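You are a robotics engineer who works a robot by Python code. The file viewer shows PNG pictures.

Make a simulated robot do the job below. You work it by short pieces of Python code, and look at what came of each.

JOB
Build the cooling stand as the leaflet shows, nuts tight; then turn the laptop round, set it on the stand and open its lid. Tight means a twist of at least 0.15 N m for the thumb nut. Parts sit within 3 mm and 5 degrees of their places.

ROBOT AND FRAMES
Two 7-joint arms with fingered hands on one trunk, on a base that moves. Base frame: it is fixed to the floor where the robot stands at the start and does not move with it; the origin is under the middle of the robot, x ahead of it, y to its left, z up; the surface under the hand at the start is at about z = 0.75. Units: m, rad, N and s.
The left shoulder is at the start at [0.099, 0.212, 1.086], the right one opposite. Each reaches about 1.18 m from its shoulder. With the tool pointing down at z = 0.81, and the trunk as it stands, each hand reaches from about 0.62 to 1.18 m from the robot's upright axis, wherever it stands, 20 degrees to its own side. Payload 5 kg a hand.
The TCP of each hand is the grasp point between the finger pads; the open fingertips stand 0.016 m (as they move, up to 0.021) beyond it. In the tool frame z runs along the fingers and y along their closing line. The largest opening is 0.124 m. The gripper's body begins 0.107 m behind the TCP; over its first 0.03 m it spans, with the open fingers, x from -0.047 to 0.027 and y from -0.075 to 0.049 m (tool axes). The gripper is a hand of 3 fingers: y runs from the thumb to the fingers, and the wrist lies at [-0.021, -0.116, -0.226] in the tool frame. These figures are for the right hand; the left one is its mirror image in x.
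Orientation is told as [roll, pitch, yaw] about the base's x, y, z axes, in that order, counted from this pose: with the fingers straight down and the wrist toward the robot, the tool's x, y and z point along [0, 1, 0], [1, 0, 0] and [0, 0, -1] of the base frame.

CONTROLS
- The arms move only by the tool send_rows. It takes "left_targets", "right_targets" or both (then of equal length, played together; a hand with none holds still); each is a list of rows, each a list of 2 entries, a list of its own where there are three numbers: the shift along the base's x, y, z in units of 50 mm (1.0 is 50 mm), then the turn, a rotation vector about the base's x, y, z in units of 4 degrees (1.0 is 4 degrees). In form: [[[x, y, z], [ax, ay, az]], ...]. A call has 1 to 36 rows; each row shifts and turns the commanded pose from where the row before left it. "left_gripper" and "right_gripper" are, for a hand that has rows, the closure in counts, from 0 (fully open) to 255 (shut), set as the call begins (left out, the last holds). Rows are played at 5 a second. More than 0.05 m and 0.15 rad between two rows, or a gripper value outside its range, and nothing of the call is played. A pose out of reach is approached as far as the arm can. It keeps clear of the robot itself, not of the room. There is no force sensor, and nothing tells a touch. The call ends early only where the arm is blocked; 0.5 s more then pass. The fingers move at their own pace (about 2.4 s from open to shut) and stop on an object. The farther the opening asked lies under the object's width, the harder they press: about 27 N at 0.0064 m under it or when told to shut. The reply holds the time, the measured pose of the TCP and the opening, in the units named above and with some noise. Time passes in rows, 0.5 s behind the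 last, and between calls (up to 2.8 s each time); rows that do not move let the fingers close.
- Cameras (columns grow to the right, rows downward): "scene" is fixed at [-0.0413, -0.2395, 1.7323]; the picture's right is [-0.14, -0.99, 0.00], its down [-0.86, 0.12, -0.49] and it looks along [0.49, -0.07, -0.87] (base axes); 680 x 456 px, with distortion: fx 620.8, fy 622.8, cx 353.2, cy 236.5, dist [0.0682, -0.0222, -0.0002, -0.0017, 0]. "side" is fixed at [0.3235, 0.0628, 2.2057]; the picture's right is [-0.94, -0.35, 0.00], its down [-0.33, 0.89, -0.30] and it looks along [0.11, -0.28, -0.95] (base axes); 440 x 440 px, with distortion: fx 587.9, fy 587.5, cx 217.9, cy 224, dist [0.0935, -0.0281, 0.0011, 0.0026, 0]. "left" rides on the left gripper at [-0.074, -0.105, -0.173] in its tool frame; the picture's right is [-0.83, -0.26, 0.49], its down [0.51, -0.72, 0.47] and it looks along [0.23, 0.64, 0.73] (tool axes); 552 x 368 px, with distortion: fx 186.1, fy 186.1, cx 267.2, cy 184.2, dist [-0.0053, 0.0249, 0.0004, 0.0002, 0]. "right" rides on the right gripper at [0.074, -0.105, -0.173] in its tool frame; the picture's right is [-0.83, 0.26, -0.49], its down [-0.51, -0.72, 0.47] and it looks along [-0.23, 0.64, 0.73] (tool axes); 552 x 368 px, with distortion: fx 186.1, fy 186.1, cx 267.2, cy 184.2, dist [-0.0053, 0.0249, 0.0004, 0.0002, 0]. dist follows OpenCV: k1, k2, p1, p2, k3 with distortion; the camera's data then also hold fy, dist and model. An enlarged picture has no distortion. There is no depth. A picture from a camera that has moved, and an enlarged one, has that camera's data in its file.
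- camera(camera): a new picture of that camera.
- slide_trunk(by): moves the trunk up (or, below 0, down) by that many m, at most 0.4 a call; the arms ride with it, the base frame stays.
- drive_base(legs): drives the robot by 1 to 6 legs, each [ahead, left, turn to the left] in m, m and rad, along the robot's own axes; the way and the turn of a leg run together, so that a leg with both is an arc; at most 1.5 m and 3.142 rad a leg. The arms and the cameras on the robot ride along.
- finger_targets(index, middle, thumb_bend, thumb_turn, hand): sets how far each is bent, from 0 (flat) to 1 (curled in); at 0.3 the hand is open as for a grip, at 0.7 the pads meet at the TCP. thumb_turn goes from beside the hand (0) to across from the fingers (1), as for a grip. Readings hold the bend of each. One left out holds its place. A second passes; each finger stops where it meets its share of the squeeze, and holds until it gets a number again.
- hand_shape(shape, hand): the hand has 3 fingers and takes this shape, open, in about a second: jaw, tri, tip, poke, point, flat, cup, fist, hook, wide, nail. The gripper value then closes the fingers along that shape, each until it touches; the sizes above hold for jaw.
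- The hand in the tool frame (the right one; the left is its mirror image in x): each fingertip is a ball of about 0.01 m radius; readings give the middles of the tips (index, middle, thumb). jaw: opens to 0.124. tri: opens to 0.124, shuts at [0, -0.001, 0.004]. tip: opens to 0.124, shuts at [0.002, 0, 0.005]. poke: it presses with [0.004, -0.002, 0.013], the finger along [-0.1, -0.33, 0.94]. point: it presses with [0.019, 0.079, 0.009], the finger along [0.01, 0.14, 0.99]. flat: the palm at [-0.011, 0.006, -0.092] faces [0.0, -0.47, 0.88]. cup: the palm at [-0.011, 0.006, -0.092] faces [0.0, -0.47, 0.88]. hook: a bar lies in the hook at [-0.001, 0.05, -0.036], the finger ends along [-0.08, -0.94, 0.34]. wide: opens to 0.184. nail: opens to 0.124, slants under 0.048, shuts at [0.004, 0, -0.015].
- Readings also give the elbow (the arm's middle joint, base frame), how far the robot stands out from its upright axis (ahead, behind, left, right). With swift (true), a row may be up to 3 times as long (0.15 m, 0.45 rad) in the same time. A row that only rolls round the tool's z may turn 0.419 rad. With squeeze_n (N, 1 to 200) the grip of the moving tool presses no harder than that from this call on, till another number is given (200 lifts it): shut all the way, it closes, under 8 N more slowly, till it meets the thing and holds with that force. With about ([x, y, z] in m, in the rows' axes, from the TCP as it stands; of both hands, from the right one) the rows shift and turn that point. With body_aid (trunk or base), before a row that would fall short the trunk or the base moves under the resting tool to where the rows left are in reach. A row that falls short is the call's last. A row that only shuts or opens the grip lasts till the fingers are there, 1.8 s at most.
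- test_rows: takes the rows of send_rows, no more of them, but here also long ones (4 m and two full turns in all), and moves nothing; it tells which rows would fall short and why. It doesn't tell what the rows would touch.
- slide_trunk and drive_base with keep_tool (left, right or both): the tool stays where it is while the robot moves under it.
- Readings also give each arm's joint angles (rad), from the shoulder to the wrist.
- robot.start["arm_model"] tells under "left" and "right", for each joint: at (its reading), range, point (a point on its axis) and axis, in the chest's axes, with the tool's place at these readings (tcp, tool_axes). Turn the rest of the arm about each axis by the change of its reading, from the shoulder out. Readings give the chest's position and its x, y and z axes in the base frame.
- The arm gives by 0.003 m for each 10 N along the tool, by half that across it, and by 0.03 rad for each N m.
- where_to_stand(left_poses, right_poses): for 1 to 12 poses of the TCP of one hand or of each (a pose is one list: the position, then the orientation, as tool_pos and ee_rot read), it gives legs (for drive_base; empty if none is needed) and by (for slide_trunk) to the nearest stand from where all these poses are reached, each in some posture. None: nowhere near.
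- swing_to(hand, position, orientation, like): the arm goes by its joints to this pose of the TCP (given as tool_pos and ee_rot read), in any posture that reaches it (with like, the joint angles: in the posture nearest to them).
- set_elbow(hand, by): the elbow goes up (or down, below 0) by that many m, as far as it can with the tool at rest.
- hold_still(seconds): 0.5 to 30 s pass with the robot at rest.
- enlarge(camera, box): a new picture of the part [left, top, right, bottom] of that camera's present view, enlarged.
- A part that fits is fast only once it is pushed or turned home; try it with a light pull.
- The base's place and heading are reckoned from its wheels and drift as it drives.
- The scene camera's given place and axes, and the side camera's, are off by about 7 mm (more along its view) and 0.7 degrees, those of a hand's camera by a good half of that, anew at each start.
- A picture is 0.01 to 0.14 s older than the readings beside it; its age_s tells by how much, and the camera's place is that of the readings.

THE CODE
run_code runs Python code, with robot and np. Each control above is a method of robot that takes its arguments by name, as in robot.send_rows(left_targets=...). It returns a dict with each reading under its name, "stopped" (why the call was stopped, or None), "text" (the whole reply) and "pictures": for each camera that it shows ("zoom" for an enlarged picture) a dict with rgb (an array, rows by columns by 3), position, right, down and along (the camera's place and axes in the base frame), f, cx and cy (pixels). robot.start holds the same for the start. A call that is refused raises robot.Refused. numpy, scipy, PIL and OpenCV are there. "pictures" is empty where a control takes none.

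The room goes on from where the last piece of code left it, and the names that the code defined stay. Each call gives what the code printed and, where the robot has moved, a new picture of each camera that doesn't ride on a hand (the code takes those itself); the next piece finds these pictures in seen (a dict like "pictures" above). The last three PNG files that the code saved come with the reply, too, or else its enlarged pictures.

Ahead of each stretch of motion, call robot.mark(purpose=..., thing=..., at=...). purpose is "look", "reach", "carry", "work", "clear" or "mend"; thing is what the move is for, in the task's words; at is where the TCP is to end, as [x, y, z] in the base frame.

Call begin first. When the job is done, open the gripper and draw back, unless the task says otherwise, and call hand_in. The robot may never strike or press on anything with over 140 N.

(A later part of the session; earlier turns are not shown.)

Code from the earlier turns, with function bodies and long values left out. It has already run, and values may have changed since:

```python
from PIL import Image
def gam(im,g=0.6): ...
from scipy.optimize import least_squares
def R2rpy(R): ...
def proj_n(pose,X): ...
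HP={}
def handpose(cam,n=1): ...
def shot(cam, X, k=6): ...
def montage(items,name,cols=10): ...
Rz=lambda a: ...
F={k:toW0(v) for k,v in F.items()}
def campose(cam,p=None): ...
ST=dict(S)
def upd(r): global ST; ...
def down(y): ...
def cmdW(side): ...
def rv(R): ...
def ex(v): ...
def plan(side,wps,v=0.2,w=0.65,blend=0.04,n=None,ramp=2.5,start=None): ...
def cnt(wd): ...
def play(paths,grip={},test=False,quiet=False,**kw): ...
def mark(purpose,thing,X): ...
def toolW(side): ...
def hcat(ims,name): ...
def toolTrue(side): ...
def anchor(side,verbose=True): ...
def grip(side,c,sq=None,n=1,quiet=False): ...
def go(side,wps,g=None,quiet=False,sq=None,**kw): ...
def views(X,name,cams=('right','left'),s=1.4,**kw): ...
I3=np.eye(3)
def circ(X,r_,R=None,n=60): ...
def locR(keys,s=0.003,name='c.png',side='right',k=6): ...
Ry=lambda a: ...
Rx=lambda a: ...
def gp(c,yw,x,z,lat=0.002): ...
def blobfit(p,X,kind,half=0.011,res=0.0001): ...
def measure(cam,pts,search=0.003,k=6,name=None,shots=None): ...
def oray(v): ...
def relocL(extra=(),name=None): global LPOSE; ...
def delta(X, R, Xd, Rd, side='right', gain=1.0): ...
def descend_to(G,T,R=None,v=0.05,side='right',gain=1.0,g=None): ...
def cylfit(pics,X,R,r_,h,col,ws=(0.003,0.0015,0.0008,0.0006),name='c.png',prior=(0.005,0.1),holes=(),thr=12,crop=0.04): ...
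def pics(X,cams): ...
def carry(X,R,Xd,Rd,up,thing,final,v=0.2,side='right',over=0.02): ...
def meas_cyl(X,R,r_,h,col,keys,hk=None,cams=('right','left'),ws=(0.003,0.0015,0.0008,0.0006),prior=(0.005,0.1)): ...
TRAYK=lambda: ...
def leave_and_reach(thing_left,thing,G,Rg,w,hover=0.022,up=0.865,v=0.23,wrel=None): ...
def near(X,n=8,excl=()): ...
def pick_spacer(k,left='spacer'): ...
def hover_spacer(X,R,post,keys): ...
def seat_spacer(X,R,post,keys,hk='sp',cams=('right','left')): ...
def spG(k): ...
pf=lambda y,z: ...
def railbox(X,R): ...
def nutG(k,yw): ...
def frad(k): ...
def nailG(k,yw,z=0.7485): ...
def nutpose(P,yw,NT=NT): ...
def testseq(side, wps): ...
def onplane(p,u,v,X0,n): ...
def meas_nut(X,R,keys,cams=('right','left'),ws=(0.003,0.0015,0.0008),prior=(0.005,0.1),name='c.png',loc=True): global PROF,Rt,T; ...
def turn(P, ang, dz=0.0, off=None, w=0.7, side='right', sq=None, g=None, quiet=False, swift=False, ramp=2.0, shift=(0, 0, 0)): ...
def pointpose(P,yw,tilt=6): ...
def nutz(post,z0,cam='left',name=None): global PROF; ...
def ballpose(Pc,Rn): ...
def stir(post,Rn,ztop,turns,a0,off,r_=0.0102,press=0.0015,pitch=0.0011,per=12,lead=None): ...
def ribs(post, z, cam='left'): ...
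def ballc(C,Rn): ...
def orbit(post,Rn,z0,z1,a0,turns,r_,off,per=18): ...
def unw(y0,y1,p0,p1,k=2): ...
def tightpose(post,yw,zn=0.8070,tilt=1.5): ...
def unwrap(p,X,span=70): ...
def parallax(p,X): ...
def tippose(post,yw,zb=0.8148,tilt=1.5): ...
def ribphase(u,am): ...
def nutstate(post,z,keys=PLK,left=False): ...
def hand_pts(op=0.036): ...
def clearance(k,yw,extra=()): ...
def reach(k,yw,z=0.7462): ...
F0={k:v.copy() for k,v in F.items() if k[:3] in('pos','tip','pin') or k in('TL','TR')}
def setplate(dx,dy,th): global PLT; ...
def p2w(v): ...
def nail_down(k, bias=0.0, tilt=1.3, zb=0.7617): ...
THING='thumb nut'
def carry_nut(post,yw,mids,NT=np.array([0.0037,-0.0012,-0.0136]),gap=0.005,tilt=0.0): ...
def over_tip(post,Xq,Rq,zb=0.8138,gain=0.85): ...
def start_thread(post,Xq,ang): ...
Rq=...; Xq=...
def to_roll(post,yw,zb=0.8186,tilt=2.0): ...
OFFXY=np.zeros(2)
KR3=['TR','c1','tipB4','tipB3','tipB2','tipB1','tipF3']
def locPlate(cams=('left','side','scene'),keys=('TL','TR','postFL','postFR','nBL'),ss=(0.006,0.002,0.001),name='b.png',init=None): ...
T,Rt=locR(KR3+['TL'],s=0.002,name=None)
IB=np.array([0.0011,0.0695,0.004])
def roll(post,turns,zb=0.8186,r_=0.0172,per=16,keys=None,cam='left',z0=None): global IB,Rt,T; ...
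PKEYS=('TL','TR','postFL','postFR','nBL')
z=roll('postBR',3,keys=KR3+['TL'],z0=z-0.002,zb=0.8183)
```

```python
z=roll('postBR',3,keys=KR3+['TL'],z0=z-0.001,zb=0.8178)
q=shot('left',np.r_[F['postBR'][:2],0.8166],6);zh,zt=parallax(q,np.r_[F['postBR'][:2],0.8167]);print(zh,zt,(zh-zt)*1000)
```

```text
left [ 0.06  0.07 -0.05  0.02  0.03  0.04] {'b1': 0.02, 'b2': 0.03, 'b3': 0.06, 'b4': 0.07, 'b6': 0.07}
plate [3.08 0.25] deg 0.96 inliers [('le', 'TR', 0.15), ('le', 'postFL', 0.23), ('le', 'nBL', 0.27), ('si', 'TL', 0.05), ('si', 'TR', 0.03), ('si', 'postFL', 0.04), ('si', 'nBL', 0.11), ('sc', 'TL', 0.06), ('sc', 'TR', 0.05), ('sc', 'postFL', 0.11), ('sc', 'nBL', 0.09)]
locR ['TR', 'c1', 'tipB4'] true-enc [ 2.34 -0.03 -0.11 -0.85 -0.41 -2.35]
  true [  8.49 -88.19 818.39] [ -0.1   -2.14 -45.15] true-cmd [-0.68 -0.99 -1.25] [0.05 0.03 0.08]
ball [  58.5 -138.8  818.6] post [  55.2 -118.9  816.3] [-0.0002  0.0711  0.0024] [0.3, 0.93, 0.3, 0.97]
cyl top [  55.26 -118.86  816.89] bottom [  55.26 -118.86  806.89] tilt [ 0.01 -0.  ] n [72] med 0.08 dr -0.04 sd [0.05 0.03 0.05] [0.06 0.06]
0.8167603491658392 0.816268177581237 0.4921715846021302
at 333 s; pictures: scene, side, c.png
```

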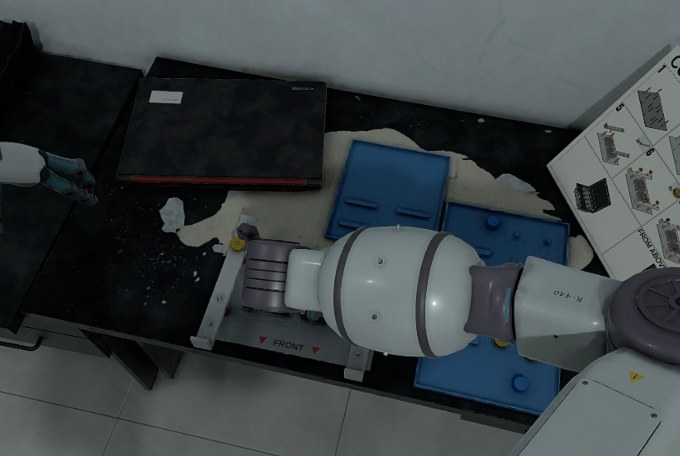

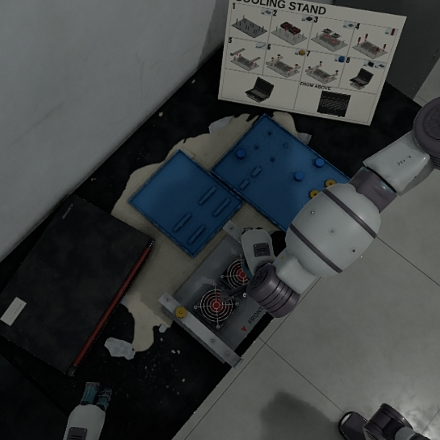

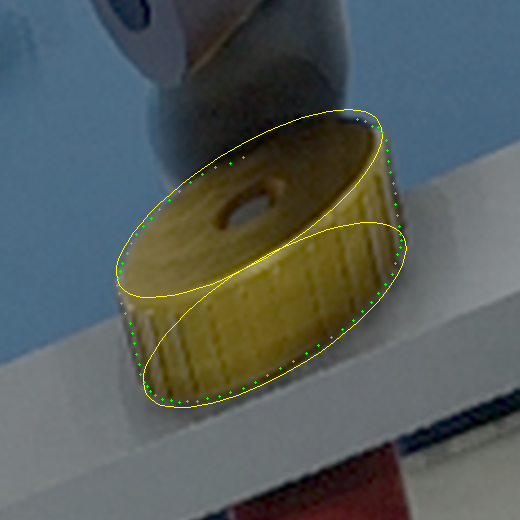

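```python
def to_tip(post,yw,zb=0.8142):
    c=cmdW('right');off=np.r_[0,0,(T-c[0])[2]*0.5]
    r=upd(robot.hand_shape(shape='tip',hand='right'))
    G,Rg=tippose(post,yw,zb=zb);G=G-off
    mark('reach',THING,G)
    p=plan('right',[(G+[0,0,0.003],Rg)],n=6)
    play({'right':p+[(G+[0,0,0.002],Rg),(G+[0,0,0.001],Rg),(G,Rg)]},grip={'right':cnt(0.034)})
    return G,Rg
G,Rg=to_tip('postBR',-68)
relocL();locPlate(name=None)
KR4=['TR','c1','c2','c3','n3','n4','tipB4','tipB3','tipF3','tipB2']
UW=[];im,z=nutstate('postBR',0.8167,keys=KR4);hcat([im],'a.png');print(F['postBR'])
```

```text
t 336.0
right W [  52.5 -120.2  820. ] rpy [ -0.   -1.3 -67.8] err [-2.1 -0.7  0.4] [0.15 0.09 0.18] w 0.07 q [1.766, 0.621, -1.838, 1.857, 0.894, -1.798, 2.506]
left [-0.03  0.    0.04 -0.08  0.05 -0.01] {'b1': 0.03, 'b2': 0.02, 'b3': 0.05, 'b4': 0.06, 'b6': 0.08}
plate [3.05 0.23] deg 0.95 inliers [('le', 'TR', 0.34), ('le', 'postFL', 0.41), ('le', 'nBL', 0.27), ('si', 'TL', 0.07), ('si', 'TR', 0.05), ('si', 'postFL', 0.11), ('si', 'nBL', 0.09), ('sc', 'TL', 0.02), ('sc', 'TR', 0.03), ('sc', 'postFL', 0.11), ('sc', 'postFR', 0.05), ('sc', 'nBL', 0.11)]
locR ['c1', 'tipB3'] true-enc [ 2.76  0.31  0.29  0.06 -0.31  1.33]
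  true [  53.41 -118.54  818.83] [ -0.08  -1.47 -67.83] true-cmd [-1.14  0.89 -0.7 ] [-0.01  0.09  0.17]
  balls [[74.3, -169.5, 815.8], [42.2, -90.9, 815.6]] tool [[0.1, 55.0, 4.4], [0.0, -29.9, 2.5]] w 0.07
  right: hole 815.74 tip 815.15 above tip 0.59
  view azimuth 79.8
  rib phase 7.8
[ 0.0551 -0.1189  0.8163]
at 337 s; pictures: scene, side, b.png, a.png
```

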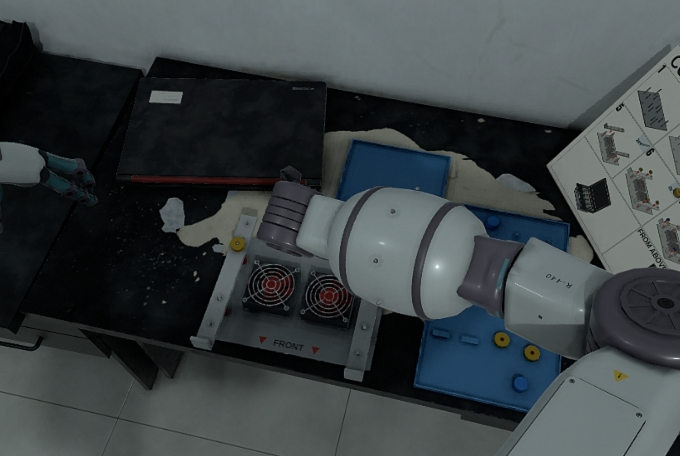

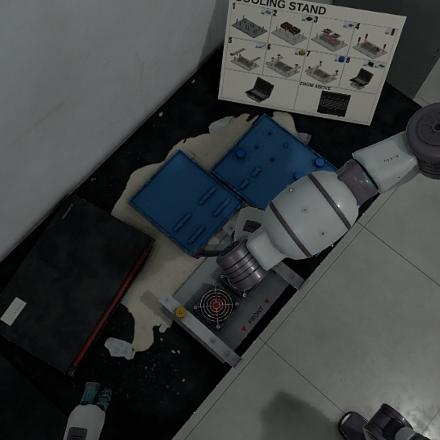

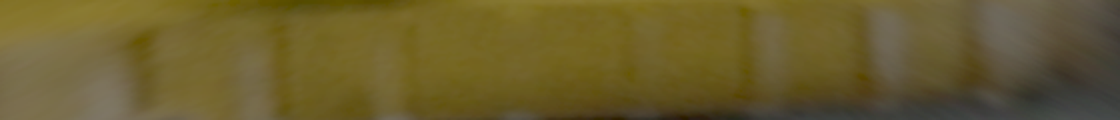

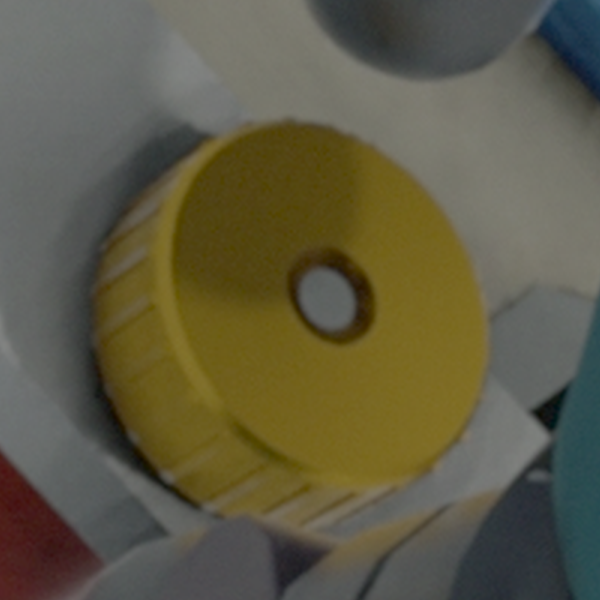

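```python
F0['nBR']=np.array([0.05,-0.12,0.8168]);setplate(*PLT)
T,Rt=locR(KR4+['nBR','tipB1','nBL','tipF4','postFR'],s=0.002,name='b.png')
p=robot.camera(camera='right')['pictures']['right'];Image.fromarray(gam(p['rgb'],0.6)).resize((1656,1104),Image.LANCZOS).save('a.png')
```

```text
locR ['c3', 'tipB3'] true-enc [ 0.74 -0.06  0.89  0.29 -0.35  4.52]
  true [  51.4  -118.91  819.43] [ -0.08  -1.46 -67.65] true-cmd [-3.15  0.52 -0.1 ] [0.01 0.09 0.35]
at 337 s; pictures: b.png, a.png
```

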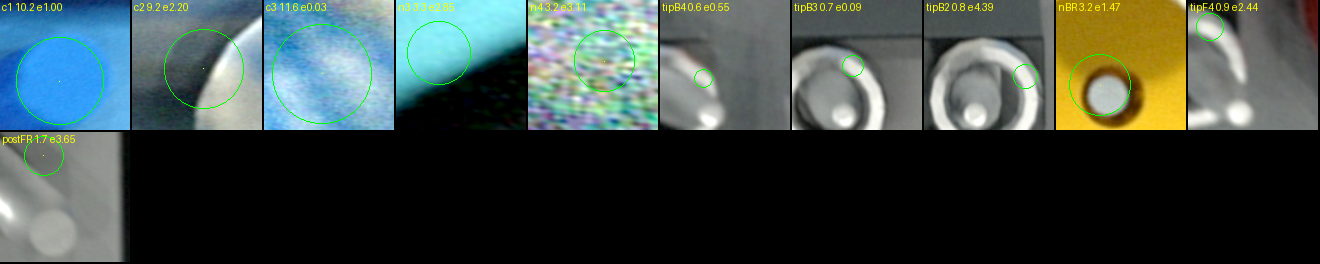

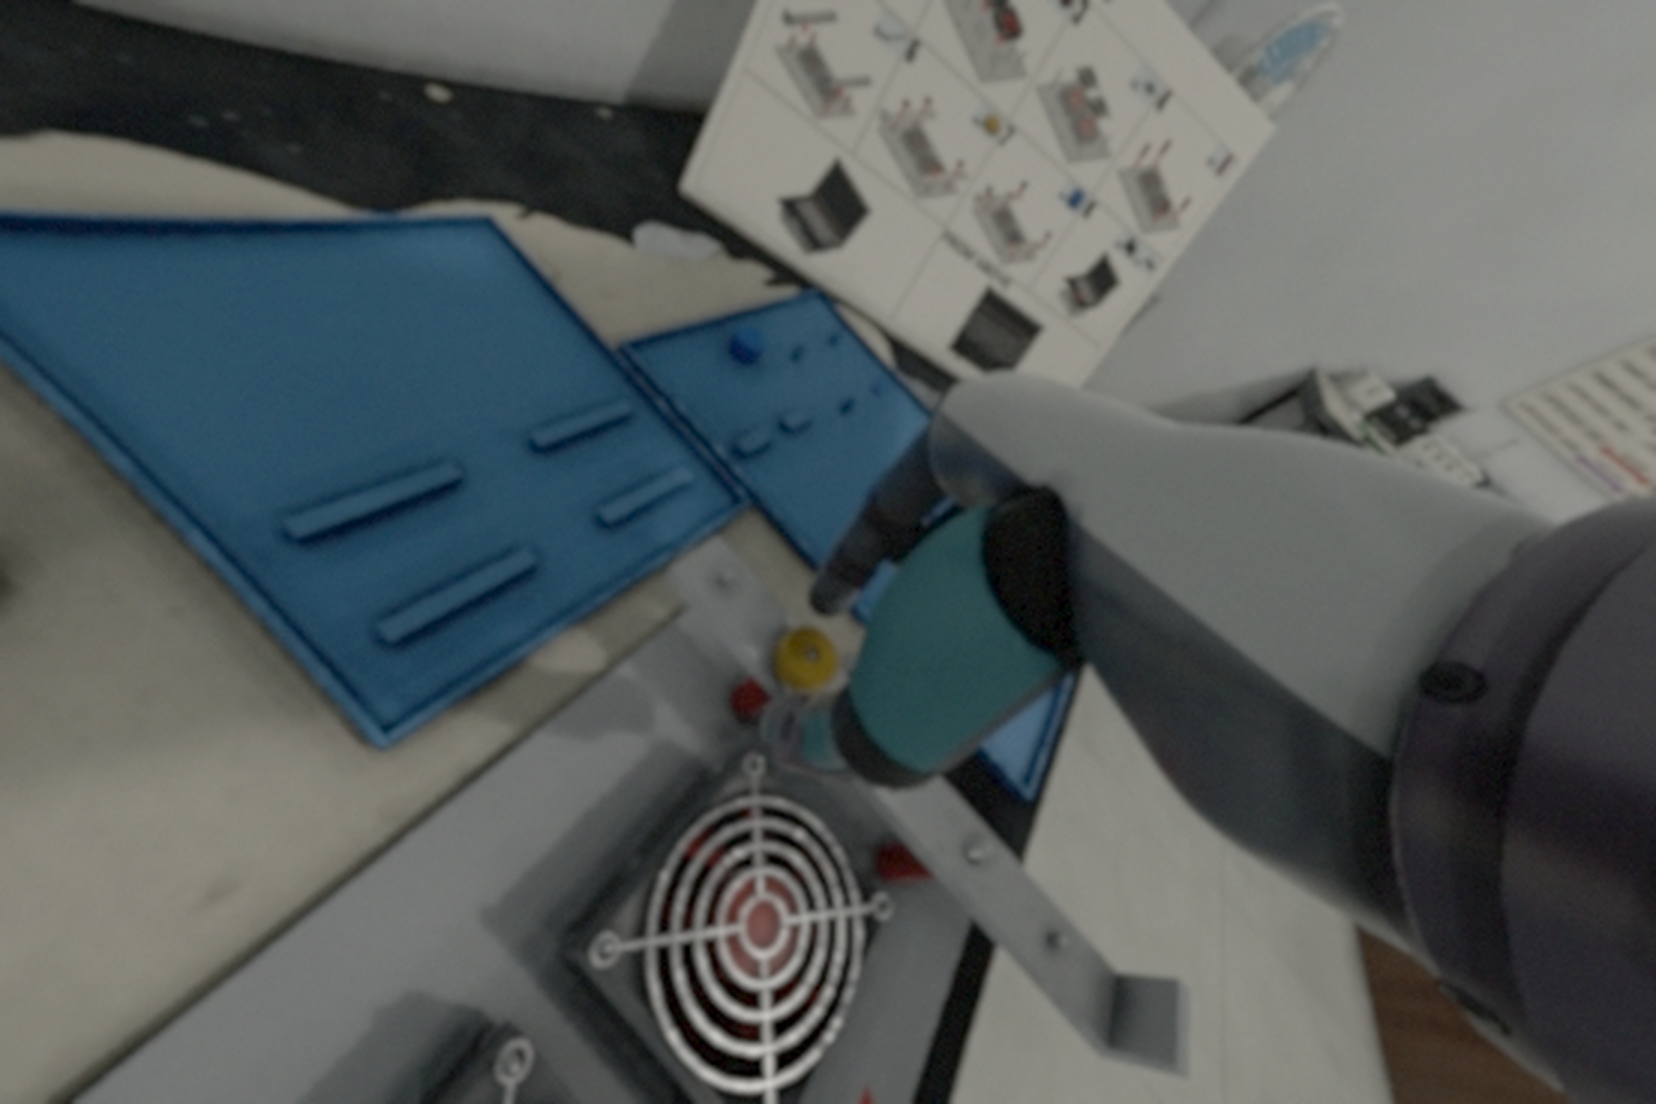

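```python
def locR2(keys=None,name=None,side='right',s=0.005):
    global T,Rt
    keys=keys or [k for k in F if k[:3]!='pin']
    handpose(side);po0=campose(side,HP[side]);T0=toolW(side)[0];sh=[]
    def mk(x): R=ex(x[3:]);return T0+R@(po0[0]-T0)+x[:3],R@po0[1]
    def fit(m,x0,sig=0.00012):
        ks=list(m);X=np.array([F[q] for q in ks]);n=np.array([m[q]['n'] for q in ks])
        def f(x): return (proj_n(mk(x),X)-n)*np.linalg.norm(X-po0[0],axis=1)[:,None]/sig
        def g(x):
            r=f(x);e=np.linalg.norm(r,axis=1)+1e-9
            return np.r_[(r*(np.sqrt(np.log1p(e**2/4)*4)/e)[:,None]).ravel(),x[:3]/0.002,x[3:]/0.002]
        o=least_squares(g,x0,x_scale=0.001);return o.x,dict(zip(ks,np.linalg.norm(f(o.x),axis=1)*sig*1000))
    with np.errstate(all='ignore'):
        m=measure(side,{q:F[q] for q in keys if q[0] in 'nbTc'},s,shots=sh)
    best=None
    for q in m:
        d=F[q]-m[q]['W']
        if np.linalg.norm(d)>0.007: continue
        sc=sum(np.exp(-np.sum((F[k]-m[k]['W']-d)**2)/0.0009**2)*(1.5 if k[0] in'nT' else 1) for k in m)+0.3*np.exp(-np.sum((d-LASTD)**2)/0.002**2)
        if best is None or sc>best[0]: best=(sc,d)
    x=np.r_[best[1],0,0,0]
    for s2 in (0.0013,0.0007):
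        HP[side]['Wpose']=mk(x)
        for p_ in sh: p_['hp']=dict(HP[side])
        with np.errstate(all='ignore'):
            m=measure(side,{q:F[q] for q in keys},s2,shots=sh)
        m={q:v for q,v in m.items() if np.isfinite(v['n']).all()}
        x,e=fit(m,x)
    if name: montage([(q+' %.1f e%.2f'%(v['r']*1000,e[q]),v['vis']) for q,v in m.items()],name)
    m={q:v for q,v in m.items() if e[q]<0.35};x,e=fit(m,x);LASTD[:]=x[:3]
    HP[side]['Wpose']=mk(x);T,Rt=toolTrue(side);c=cmdW(side)
    print('locR2',list(m),'true-enc',(x*1000).round(2));print('  true',(T*1000).round(2),np.degrees(R2rpy(Rt)).round(2),'true-cmd',((T-c[0])*1000).round(2),np.degrees(rv(Rt@c[1].T)).round(2))
    return T,Rt
LASTD=np.array([0.003,0,0.0])
locR2(name='b.png')
locR_old=locR
def locR(keys=None,s=None,name=None,side='right',k=6): return locR2(name=name,side=side)
```

```text
locR2 ['c1', 'c4', 'postBR', 'tipB2', 'tipB3', 'tipB4', 'nBR'] true-enc [ 3.49 -0.92  0.    0.08 -2.68  0.31]
  true [  54.14 -119.77  818.54] [  0.04  -1.52 -67.89] true-cmd [-0.4  -0.35 -0.99] [-0.01 -0.05  0.11]
at 337 s; pictures: b.png
```

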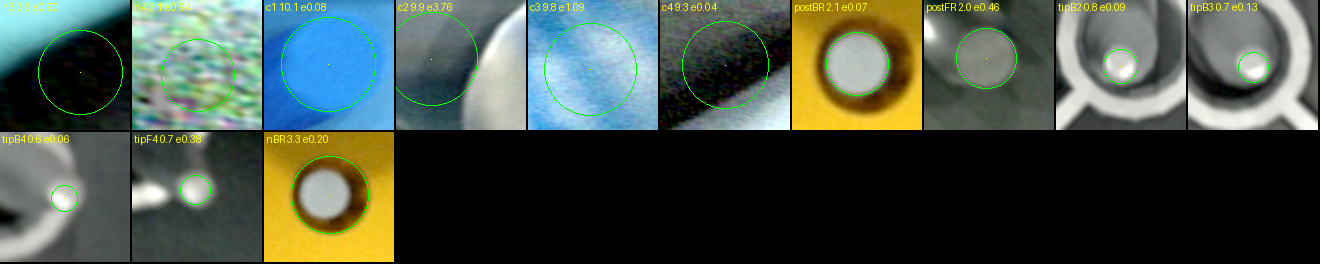

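```python
UW=[];im,z=nutstate('postBR',0.8167);IM=[]
c=cmdW('right');mark('work',THING,c[0])
play({'right':[(c[0]+[0.0003,0.0002,0],c[1])]*3},grip={'right':255},squeeze_n=22)
im,z=nutstate('postBR',0.8167);IM.append(im)
off=(T-cmdW('right')[0])*[1,1,0]
for st in (12,):
    turn(F['postBR'],-st,w=0.74,ramp=1.0,off=off,quiet=True)
    im,z=nutstate('postBR',0.8166);IM.append(im)
hcat(IM,'a.png')
```

```text
locR2 ['n4', 'c1', 'postBR', 'postFR', 'tipB2', 'tipB3', 'tipB4', 'tipF4', 'nBR'] true-enc [ 3.49 -0.84  0.24 -1.02 -0.13 -0.2 ]
  true [  54.14 -119.68  818.79] [ -0.12  -1.53 -67.92] true-cmd [-0.4  -0.26 -0.75] [-0.07  0.1   0.08]
  balls [[74.9, -170.7, 815.9], [42.9, -92.1, 815.5]] tool [[0.1, 55.0, 4.4], [0.0, -29.9, 2.5]] w 0.07
  right: hole 816.98 tip 816.41 above tip 0.57
  view azimuth 79.3
  rib phase 2.9
t 338.7
right W [  52.4 -120.2  820.4] rpy [ -0.   -1.3 -67.8] err [-2.5 -1.   0.8] [0.15 0.09 0.18] w 0.0197 q [1.766, 0.621, -1.838, 1.857, 0.894, -1.798, 2.505]
locR2 ['c1', 'c4', 'postBR', 'postFR', 'tipB2', 'tipB3', 'tipB4', 'tipF4', 'nBR'] true-enc [ 3.47 -0.93  0.19  0.06 -1.71  0.05]
  true [  54.1  -119.7   819.12] [ -0.    -1.45 -67.92] true-cmd [-0.75 -0.48 -0.41] [0.05 0.02 0.08]
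  balls [[63.6, -135.3, 814.7], [46.3, -99.8, 814.9]] tool [[2.9, 17.9, 4.9], [0.3, -21.5, 3.7]] w 0.0197
  right: hole 816.94 tip 816.40 above tip 0.54
  view azimuth 79.4
  rib phase 3.0
locR2 ['n4', 'c1', 'c2', 'postBR', 'postFR', 'tipB3', 'tipB4', 'tipF4', 'TR', 'nBR'] true-enc [ 1.71  0.62 -0.1  -3.06  0.3  -2.46]
  true [  54.3  -119.12  819.11] [  0.04  -1.77 -79.69] true-cmd [-0.4  -0.13 -0.42] [-0.26 -0.09  0.31]
  balls [[59.3, -136.4, 815.3], [48.1, -98.7, 815.2]] tool [[1.8, 17.8, 4.4], [-2.4, -21.3, 3.2]] w 0.019
  right: hole 816.88 tip 816.33 above tip 0.55
  view azimuth 67.8
  rib phase 3.1
at 340 s; pictures: scene, side, b.png, a.png
```

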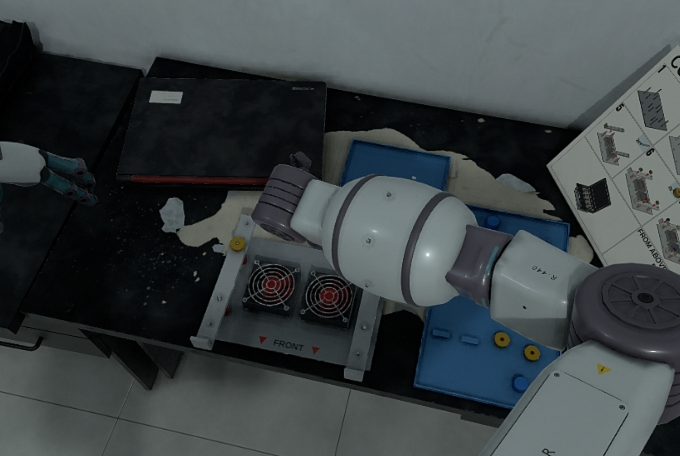

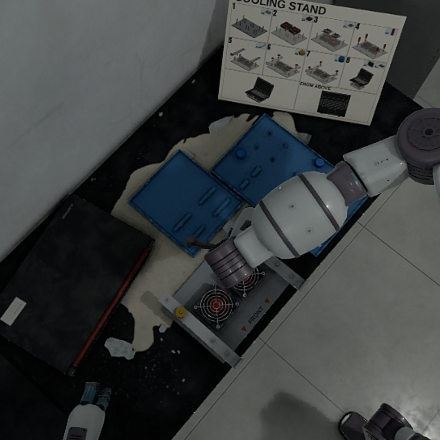

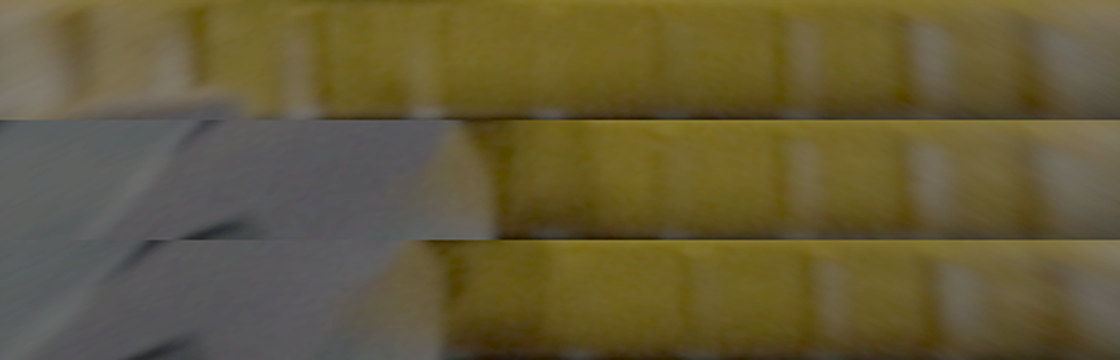

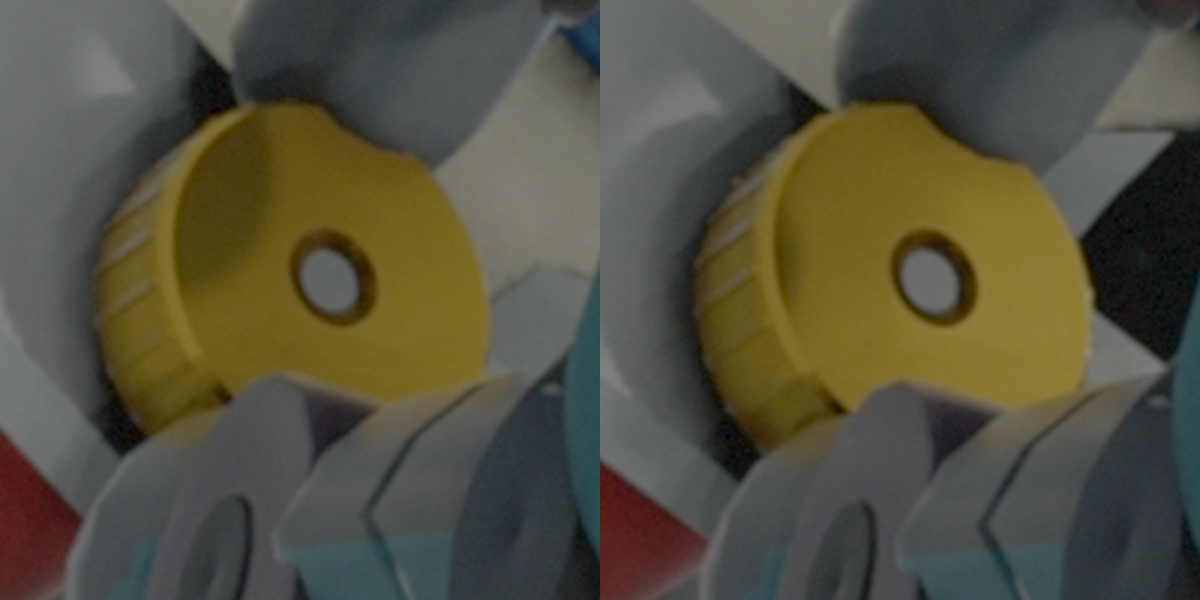

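```python
turn(F['postBR'],-28,dz=-0.0015,w=0.74,ramp=1.0,off=off,sq=27,g=255)
print(ST['right_fingertips'],ST['right_bend'])
relocL();locPlate(name=None)
im,z=nutstate('postBR',0.8166);IM.append(im);hcat(IM,'a.png')
Ta,Ra=T.copy(),Rt.copy();qa=ST['right_joint angles']
```

```text
t 340.9
right W [  52.  -120.1  819.2] rpy [   0.2   -1.4 -107.5] err [-2.5 -1.7  1.1] [ 0.02 -0.18  0.53] w 0.018 q [1.7, 0.529, -1.7, 1.621, 1.227, -1.988, 3.009]
[[0.0026, 0.0174, 0.0052], [-0.0118, -0.0027, -0.0712], [-0.0048, -0.0186, 0.0022]] [0.65, 1.0, 0.63, 1.0]
left [ 0.11 -0.46  0.06 -0.21  0.01  0.02] {'b1': 0.02, 'b2': 0.02, 'b3': 0.06, 'b4': 0.08, 'b6': 0.03}
plate [3.13 0.31] deg 0.99 inliers [('le', 'postFL', 0.42), ('le', 'nBL', 0.28), ('si', 'TL', 0.09), ('si', 'TR', 0.04), ('si', 'postFL', 0.09), ('si', 'postFR', 0.16), ('si', 'nBL', 0.04), ('sc', 'TL', 0.02), ('sc', 'TR', 0.04), ('sc', 'postFL', 0.11), ('sc', 'nBL', 0.03)]
locR2 ['n3', 'n4', 'c1', 'postBR', 'tipB3', 'tipB4', 'tipF3', 'tipF4', 'TR', 'nBR'] true-enc [ 3.   -1.03 -0.57 -2.24  3.55 -0.75]
  true [  55.22 -119.4   817.95] [   0.05   -1.55 -107.54] true-cmd [ 0.65 -1.03 -0.08] [-0.06 -0.03  0.46]
  balls [[52.4, -136.9, 813.2], [56.2, -100.3, 815.2]] tool [[2.6, 17.4, 5.2], [-4.8, -18.6, 2.2]] w 0.018
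  right: hole 816.92 tip 816.36 above tip 0.56
  view azimuth 39.4
  rib phase 1.2
at 341 s; pictures: scene, side, b.png, a.png
```

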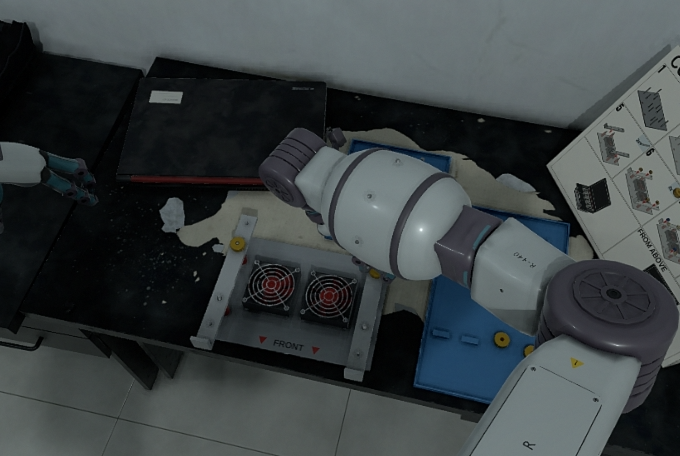

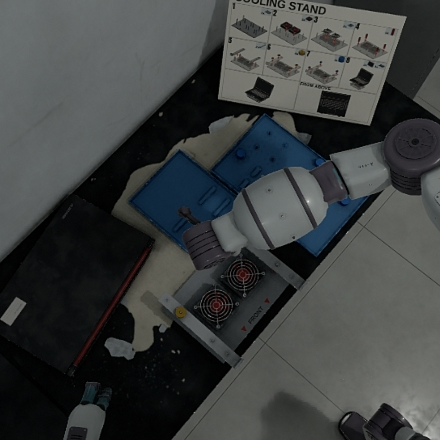

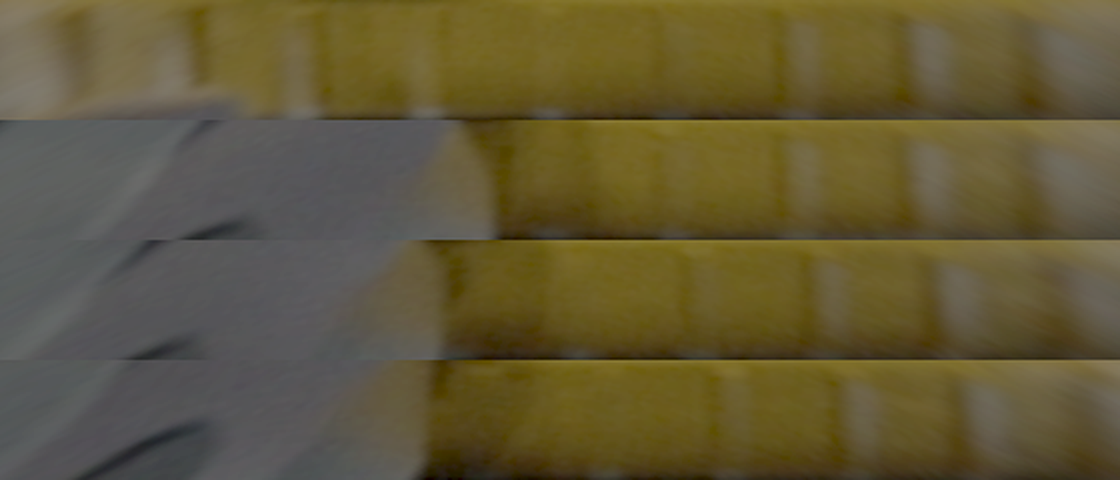

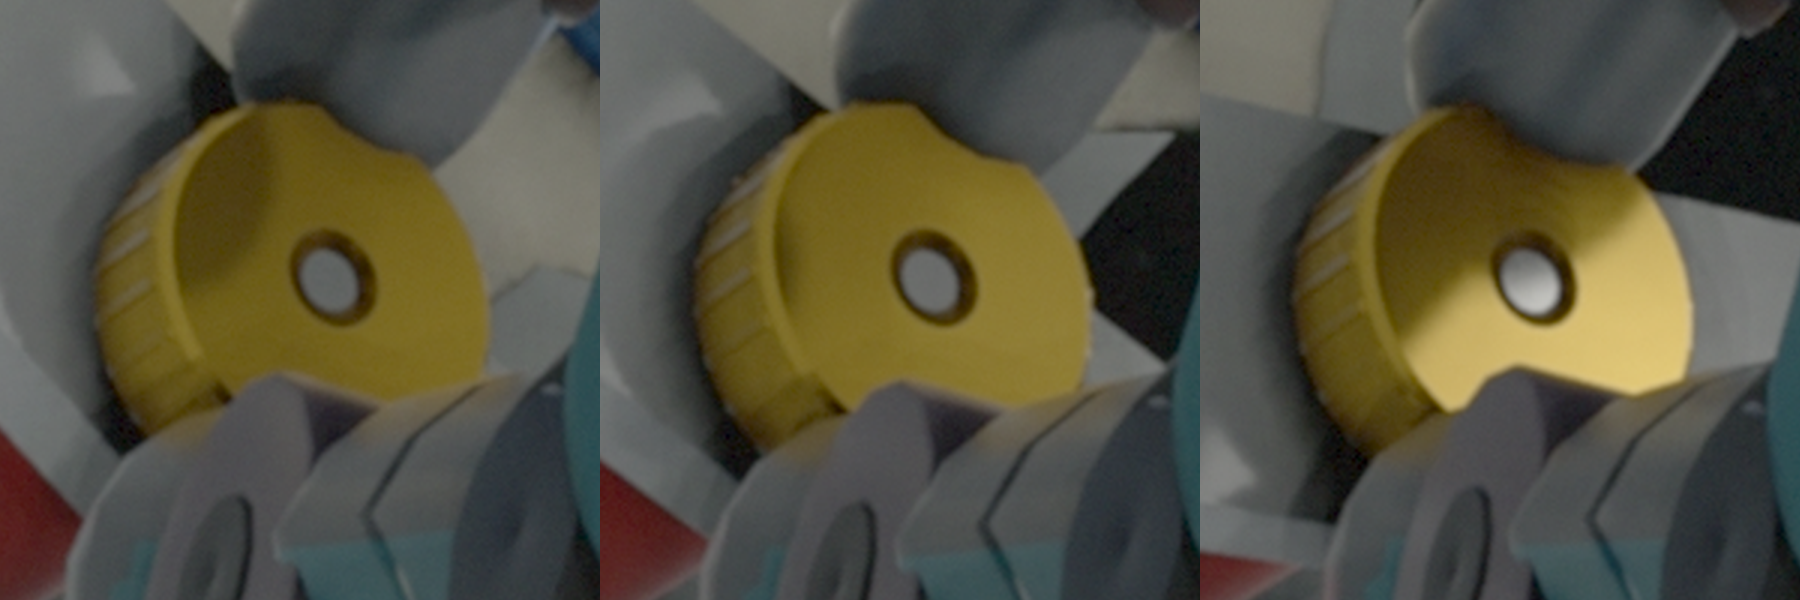

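```python
mark('clear',THING,cmdW('right')[0])
grip('right',cnt(0.036))
im,z=nutstate('postBR',0.8166)
print('spring-back deg',np.degrees(rv(Rt@Ra.T)).round(3),'mm',((T-Ta)*1000).round(2),qa,ST['right_joint angles'])
```

```text
t 342.4
right W [  52.5 -119.1  817.7] rpy [   0.1   -1.4 -107.6] err [-2.1 -0.7 -0.4] [ 0.11 -0.09  0.36] w 0.0384 q [1.698, 0.529, -1.698, 1.62, 1.229, -1.988, 3.011]
[[0.0004, 0.0282, 0.0053], [-0.012, -0.0042, -0.0578], [-0.0009, -0.029, 0.0025]] [0.57, 0.94, 0.58, 1.0]
locR2 ['n3', 'n4', 'c1', 'postBR', 'tipB3', 'tipF2', 'tipF3', 'tipF4', 'TR', 'nBR'] true-enc [ 3.6  -0.56 -0.54 -0.36  3.98 -1.3 ]
  true [  54.69 -118.42  817.4 ] [  -0.01   -1.57 -107.68] true-cmd [ 0.12 -0.05 -0.63] [-0.07  0.03  0.32]
  balls [[46.5, -145.5, 812.9], [62.6, -90.6, 814.1]] tool [[0.4, 28.2, 5.3], [-0.9, -29.0, 2.5]] w 0.0384
  right: hole 816.88 tip 816.48 above tip 0.40
  view azimuth 39.6
  rib phase 1.9
spring-back deg [-0.003  0.059 -0.141] mm [-0.53  0.98 -0.55] [1.7, 0.529, -1.7, 1.621, 1.227, -1.988, 3.009] [1.698, 0.529, -1.698, 1.62, 1.229, -1.988, 3.011]
at 342 s; pictures: scene, side, b.png
```

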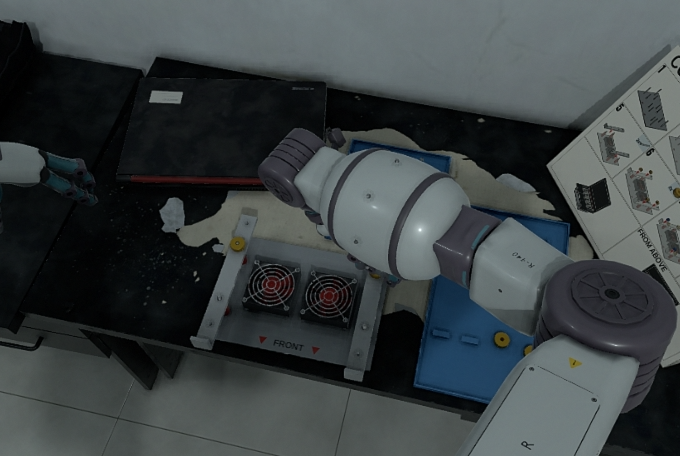

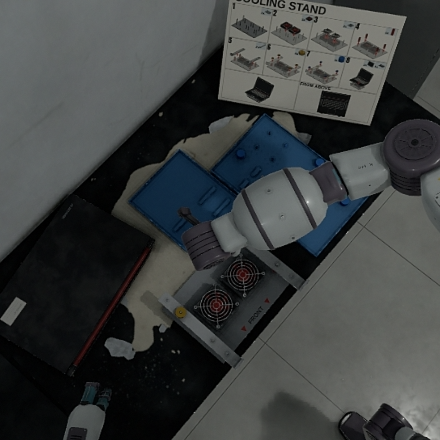

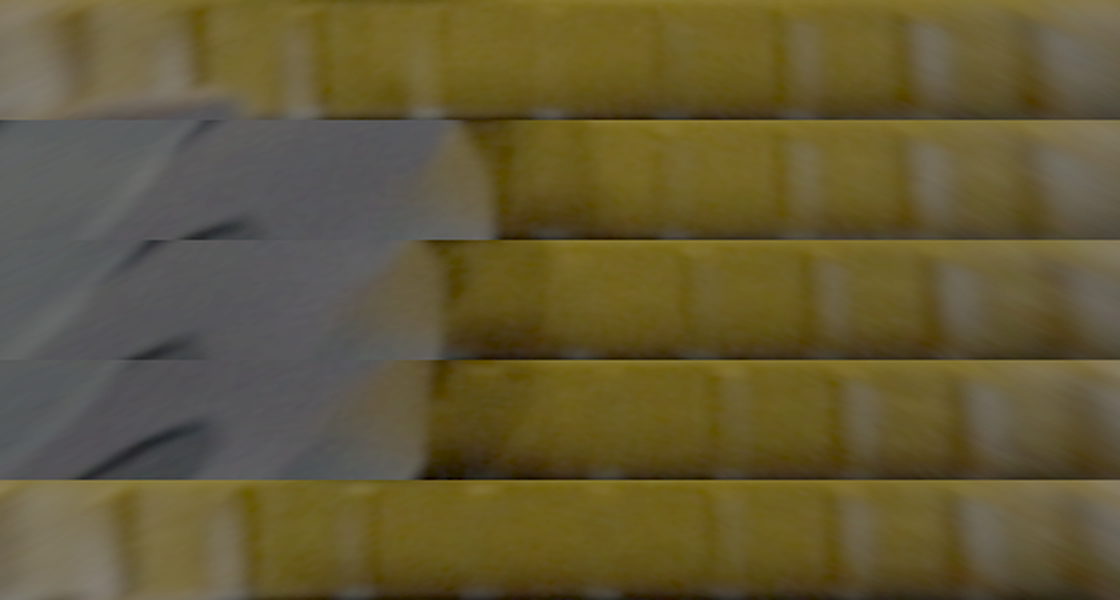

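```python
def to_next(k,yw,op=0.035,mids=(),dyaw=8):
    anchor('right',False);c=cmdW('right')
    mark('clear',THING,c[0]+[0,0,0.035])
    go('right',[(c[0]+[0,0,0.018],c[1],0.01),(c[0]+[0,-0.012,0.034],Rz(np.radians(dyaw))@c[1])],v=0.12,quiet=True)
    r=upd(robot.hand_shape(shape='nail',hand='right'))
    G,Rn=nailG(k,yw,z=0.7462)
    mark('reach',THING,G)
    go('right',list(mids)+[([G[0],G[1]+0.008,0.845],Rn,0.04),(G+[0,0,0.026],Rn)],v=0.2,w=0.72,g=cnt(op),sq=20)
    print(ST['right_fingertips'],ST['right_bend'])
    locR2(name='b.png');tips=np.array(ST['right_fingertips']);print((T+tips@Rt.T)*1000)
    views(F[k],'a.png',cams=('right',),k=4,s=1.6,balls=[(T+Rt@tips[i],0.009) for i in (0,2)])
to_next('n3',-30,mids=[([0.04,-0.22,0.86],down(np.radians(-65)),0.04)])
```

```text
t 348.2
right W [   0.9 -347.1  773.5] rpy [  0.    0.  -30.3] err [-2.8 -1.4  1.3] [ 0.03 -0.01 -0.29] w 0.0347 q [1.874, 1.187, -2.121, 2.032, 0.471, -1.094, 1.861]
[[0.0035, 0.0264, -0.014], [-0.0137, -0.0052, -0.057], [0.0033, -0.0284, -0.0166]] [0.7, 0.93, 0.5, 1.0]
locR2 ['n3', 'c1', 'c4'] true-enc [ 1.51  0.09 -0.14 -0.33  1.47  0.15]
  true [   3.4  -346.17  772.69] [ -0.17   0.04 -30.24] true-cmd [-0.26 -0.48  0.49] [-0.13  0.12 -0.24]
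[[  28.0009 -356.4105  786.6612]
 [  -7.8715 -355.2558  829.7336]
 [ -19.4365 -328.9773  789.2973]]
at 348 s; pictures: scene, side, b.png, a.png
```

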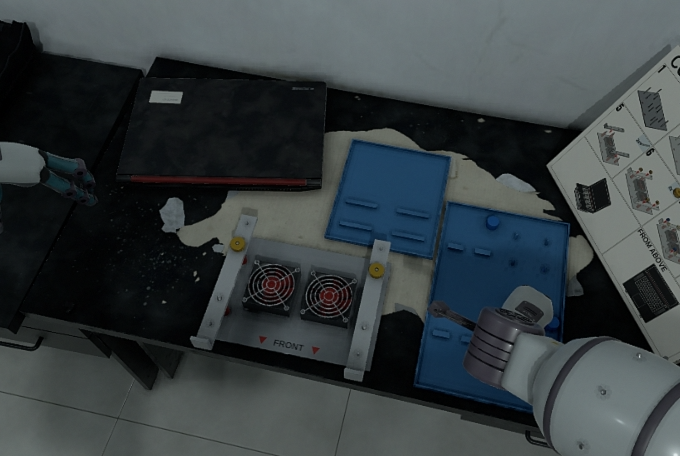

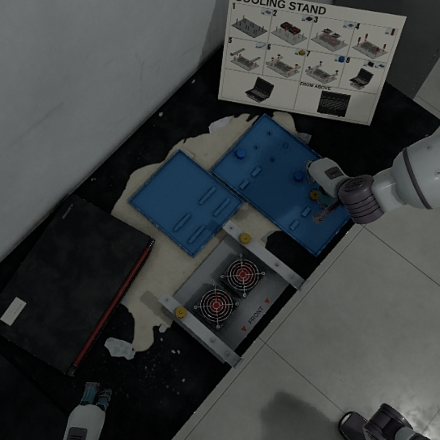

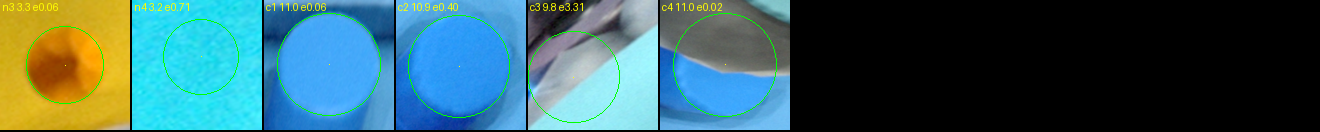

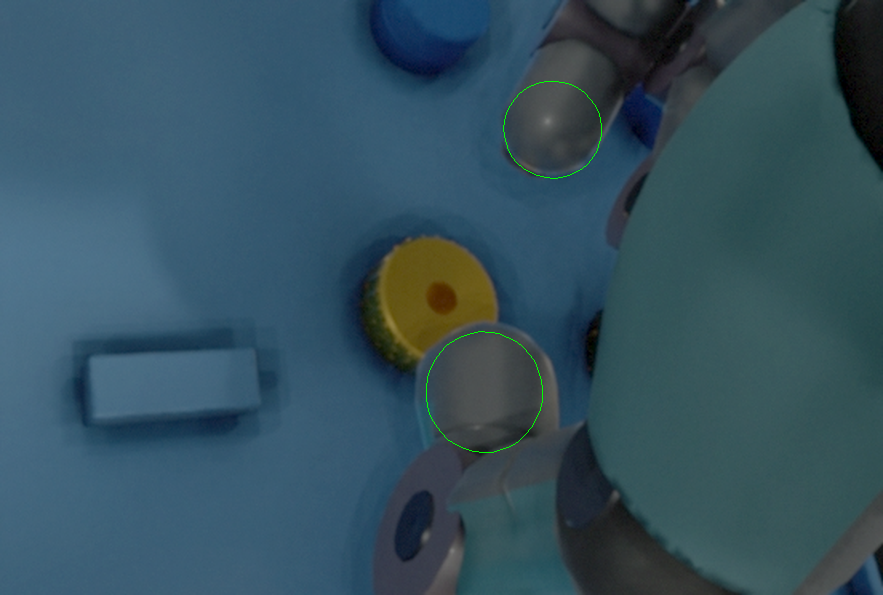

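```python
def pick_nut(k):
    global Xq,Rq
    nail_down(k,zb=0.7610)
    locR2();tips=np.array(ST['right_fingertips']);print((T+tips@Rt.T)*1000)
    B=T+Rt@tips[0];c=cmdW('right');dz=min(0,0.7614-B[2])
    if B[2]>0.7640: print('too high');return
    play({'right':[(c[0]+[0,0,dz],c[1])]*4},grip={'right':255},squeeze_n=5)
    print(ST['right_fingertips'],ST['right_bend'])
    X0=F.pop(k);locR2();tips=np.array(ST['right_fingertips']);print((T+tips@Rt.T)*1000)
    Xq,Rq=meas_nut(X0,I3,None,cams=('right',),loc=False,prior=(np.array([0.003,0.003,0.0003]),0.03))
pick_nut('n3')
```

```text
locR2 ['n3', 'c1', 'c4'] true-enc [ 2.45  0.22 -0.68 -0.17  1.57 -0.91]
  true [   3.58 -346.8   745.89] [  0.17  -0.96 -30.27] true-cmd [-0.4  -0.23 -0.52] [ 0.31  0.21 -0.03]
[[  27.9167 -356.9994  760.3387]
 [  -8.7284 -355.668   802.7505]
 [ -19.5451 -329.533   762.0152]]
t 351.2
right W [   2.4 -347.3  747.1] rpy [  0.3  -1.1 -30.3] err [-1.6 -0.7  0.7] [ 0.31  0.01 -0.05] w 0.0168 q [1.815, 1.164, -2.115, 2.0, 0.401, -1.079, 1.915]
[[0.0042, 0.0175, -0.0145], [-0.0133, -0.0041, -0.0679], [0.0029, -0.023, -0.0167]] [0.73, 0.99, 0.5, 1.0]
locR2 ['c1', 'c4'] true-enc [ 2.41  0.05 -0.82  0.    0.07 -0.02]
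  true [   3.63 -346.8   745.93] [  0.24  -1.05 -30.2 ] true-cmd [-0.35 -0.23 -0.47] [0.34 0.1  0.05]
[[  20.6038 -351.8889  760.769 ]
 [  -7.8198 -355.856   813.6909]
 [ -15.0875 -332.6329  762.2229]]
cyl top [   3.54 -342.18  760.12] bottom [   3.59 -342.24  750.12] tilt [-0.33 -0.29] n [29] med 0.07 dr -0.00 sd [0.23 0.31 0.3 ] [1.28 1.46]
cyl top [   3.54 -342.06  760.12] bottom [   3.57 -342.26  750.12] tilt [-1.1  -0.22] n [30] med 0.08 dr 0.00 sd [0.13 0.23 0.3 ] [0.83 0.97]
holes 1 in tool [  4.1   -2.2  -14.21]
at 351 s; pictures: scene, side, c.png
```

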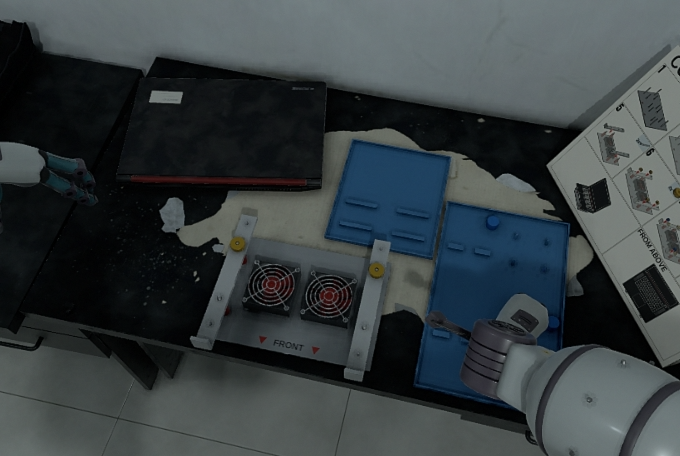

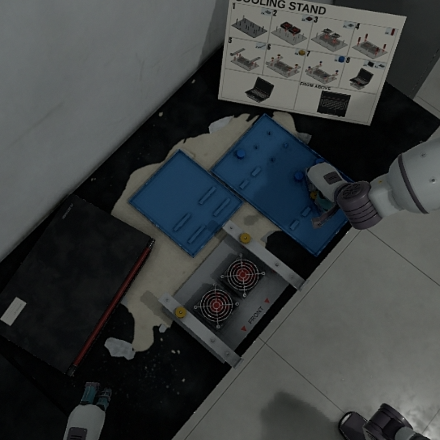

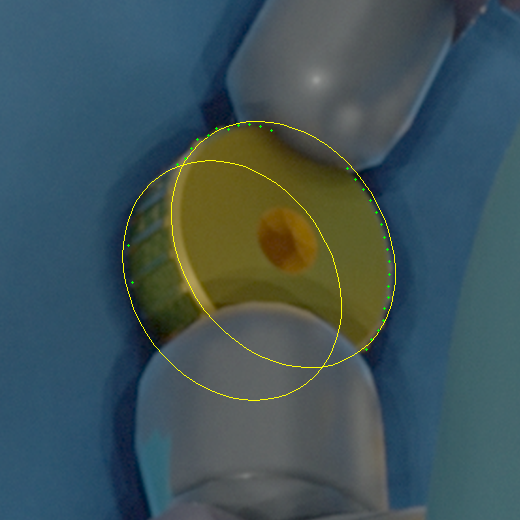

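```python
NT=np.array([0.0042,-0.002,-0.0137])
Tn,Rn=carry_nut('postFR',-33,[([-0.025,-0.24,0.853],down(np.radians(-32)),0.04)],NT=NT,tilt=1.3)
relocL();locPlate(name=None,keys=('TL','TR','postFL','nBL','nBR'));locR2(name='b.png')
Xq=T+Rt@NT
Xq,Rq=meas_nut(Xq,I3,None,cams=('right','left','side'),loc=False);print(F['postFR'])
```

```text
t 354.5
right W [ -46.8 -126.3  817.9] rpy [ -0.1  -1.3 -33. ] err [-1.7 -1.   0.2] [-0.04  0.08 -0.05] w 0.0165 q [1.819, 0.813, -2.021, 2.232, 0.559, -1.585, 2.204]
[[0.0042, 0.0175, -0.0145], [-0.0129, -0.0026, -0.069], [0.0029, -0.023, -0.0167]] [0.73, 1.0, 0.5, 1.0]
left [-0.15  0.27 -0.12  0.14  0.17  0.01] {'b1': 0.02, 'b2': 0.02, 'b3': 0.05, 'b4': 0.05, 'b6': 0.07}
plate [3.2  0.28] deg 1.01 inliers [('le', 'TR', 0.24), ('le', 'postFL', 0.07), ('le', 'nBL', 0.25), ('le', 'nBR', 0.16), ('si', 'TL', 0.09), ('si', 'postFL', 0.09), ('si', 'nBL', 0.05), ('si', 'nBR', 0.06), ('sc', 'TL', 0.08), ('sc', 'postFL', 0.11), ('sc', 'nBL', 0.07), ('sc', 'nBR', 0.07)]
locR2 ['c3', 'c4', 'postBR', 'tipB2', 'tipB3', 'tipB4', 'tipF2', 'tipF3', 'tipF4', 'TL', 'TR', 'nBR'] true-enc [ 2.6  -0.9  -1.28  1.4  -0.55  0.82]
  true [ -44.88 -125.79  815.93] [  0.05  -1.13 -33.06] true-cmd [ 0.23 -0.52 -1.74] [ 0.14  0.12 -0.05]
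cyl top [ -44.65 -120.97  829.9 ] bottom [ -44.62 -121.11  819.9 ] tilt [-0.78 -0.16] n [45, 31, 19] med 0.08 dr -0.05 sd [0.07 0.19 0.13] [0.9  0.59]
cyl top [ -44.67 -120.85  829.96] bottom [ -44.61 -121.07  819.96] tilt [-1.24 -0.34] n [44, 31, 18] med 0.10 dr -0.08 sd [0.06 0.18 0.12] [0.85 0.58]
holes 2 in tool [  4.26  -2.25 -14.07]
[-0.0446 -0.1205  0.8163]
at 354 s; pictures: scene, side, b.png, c.png
```

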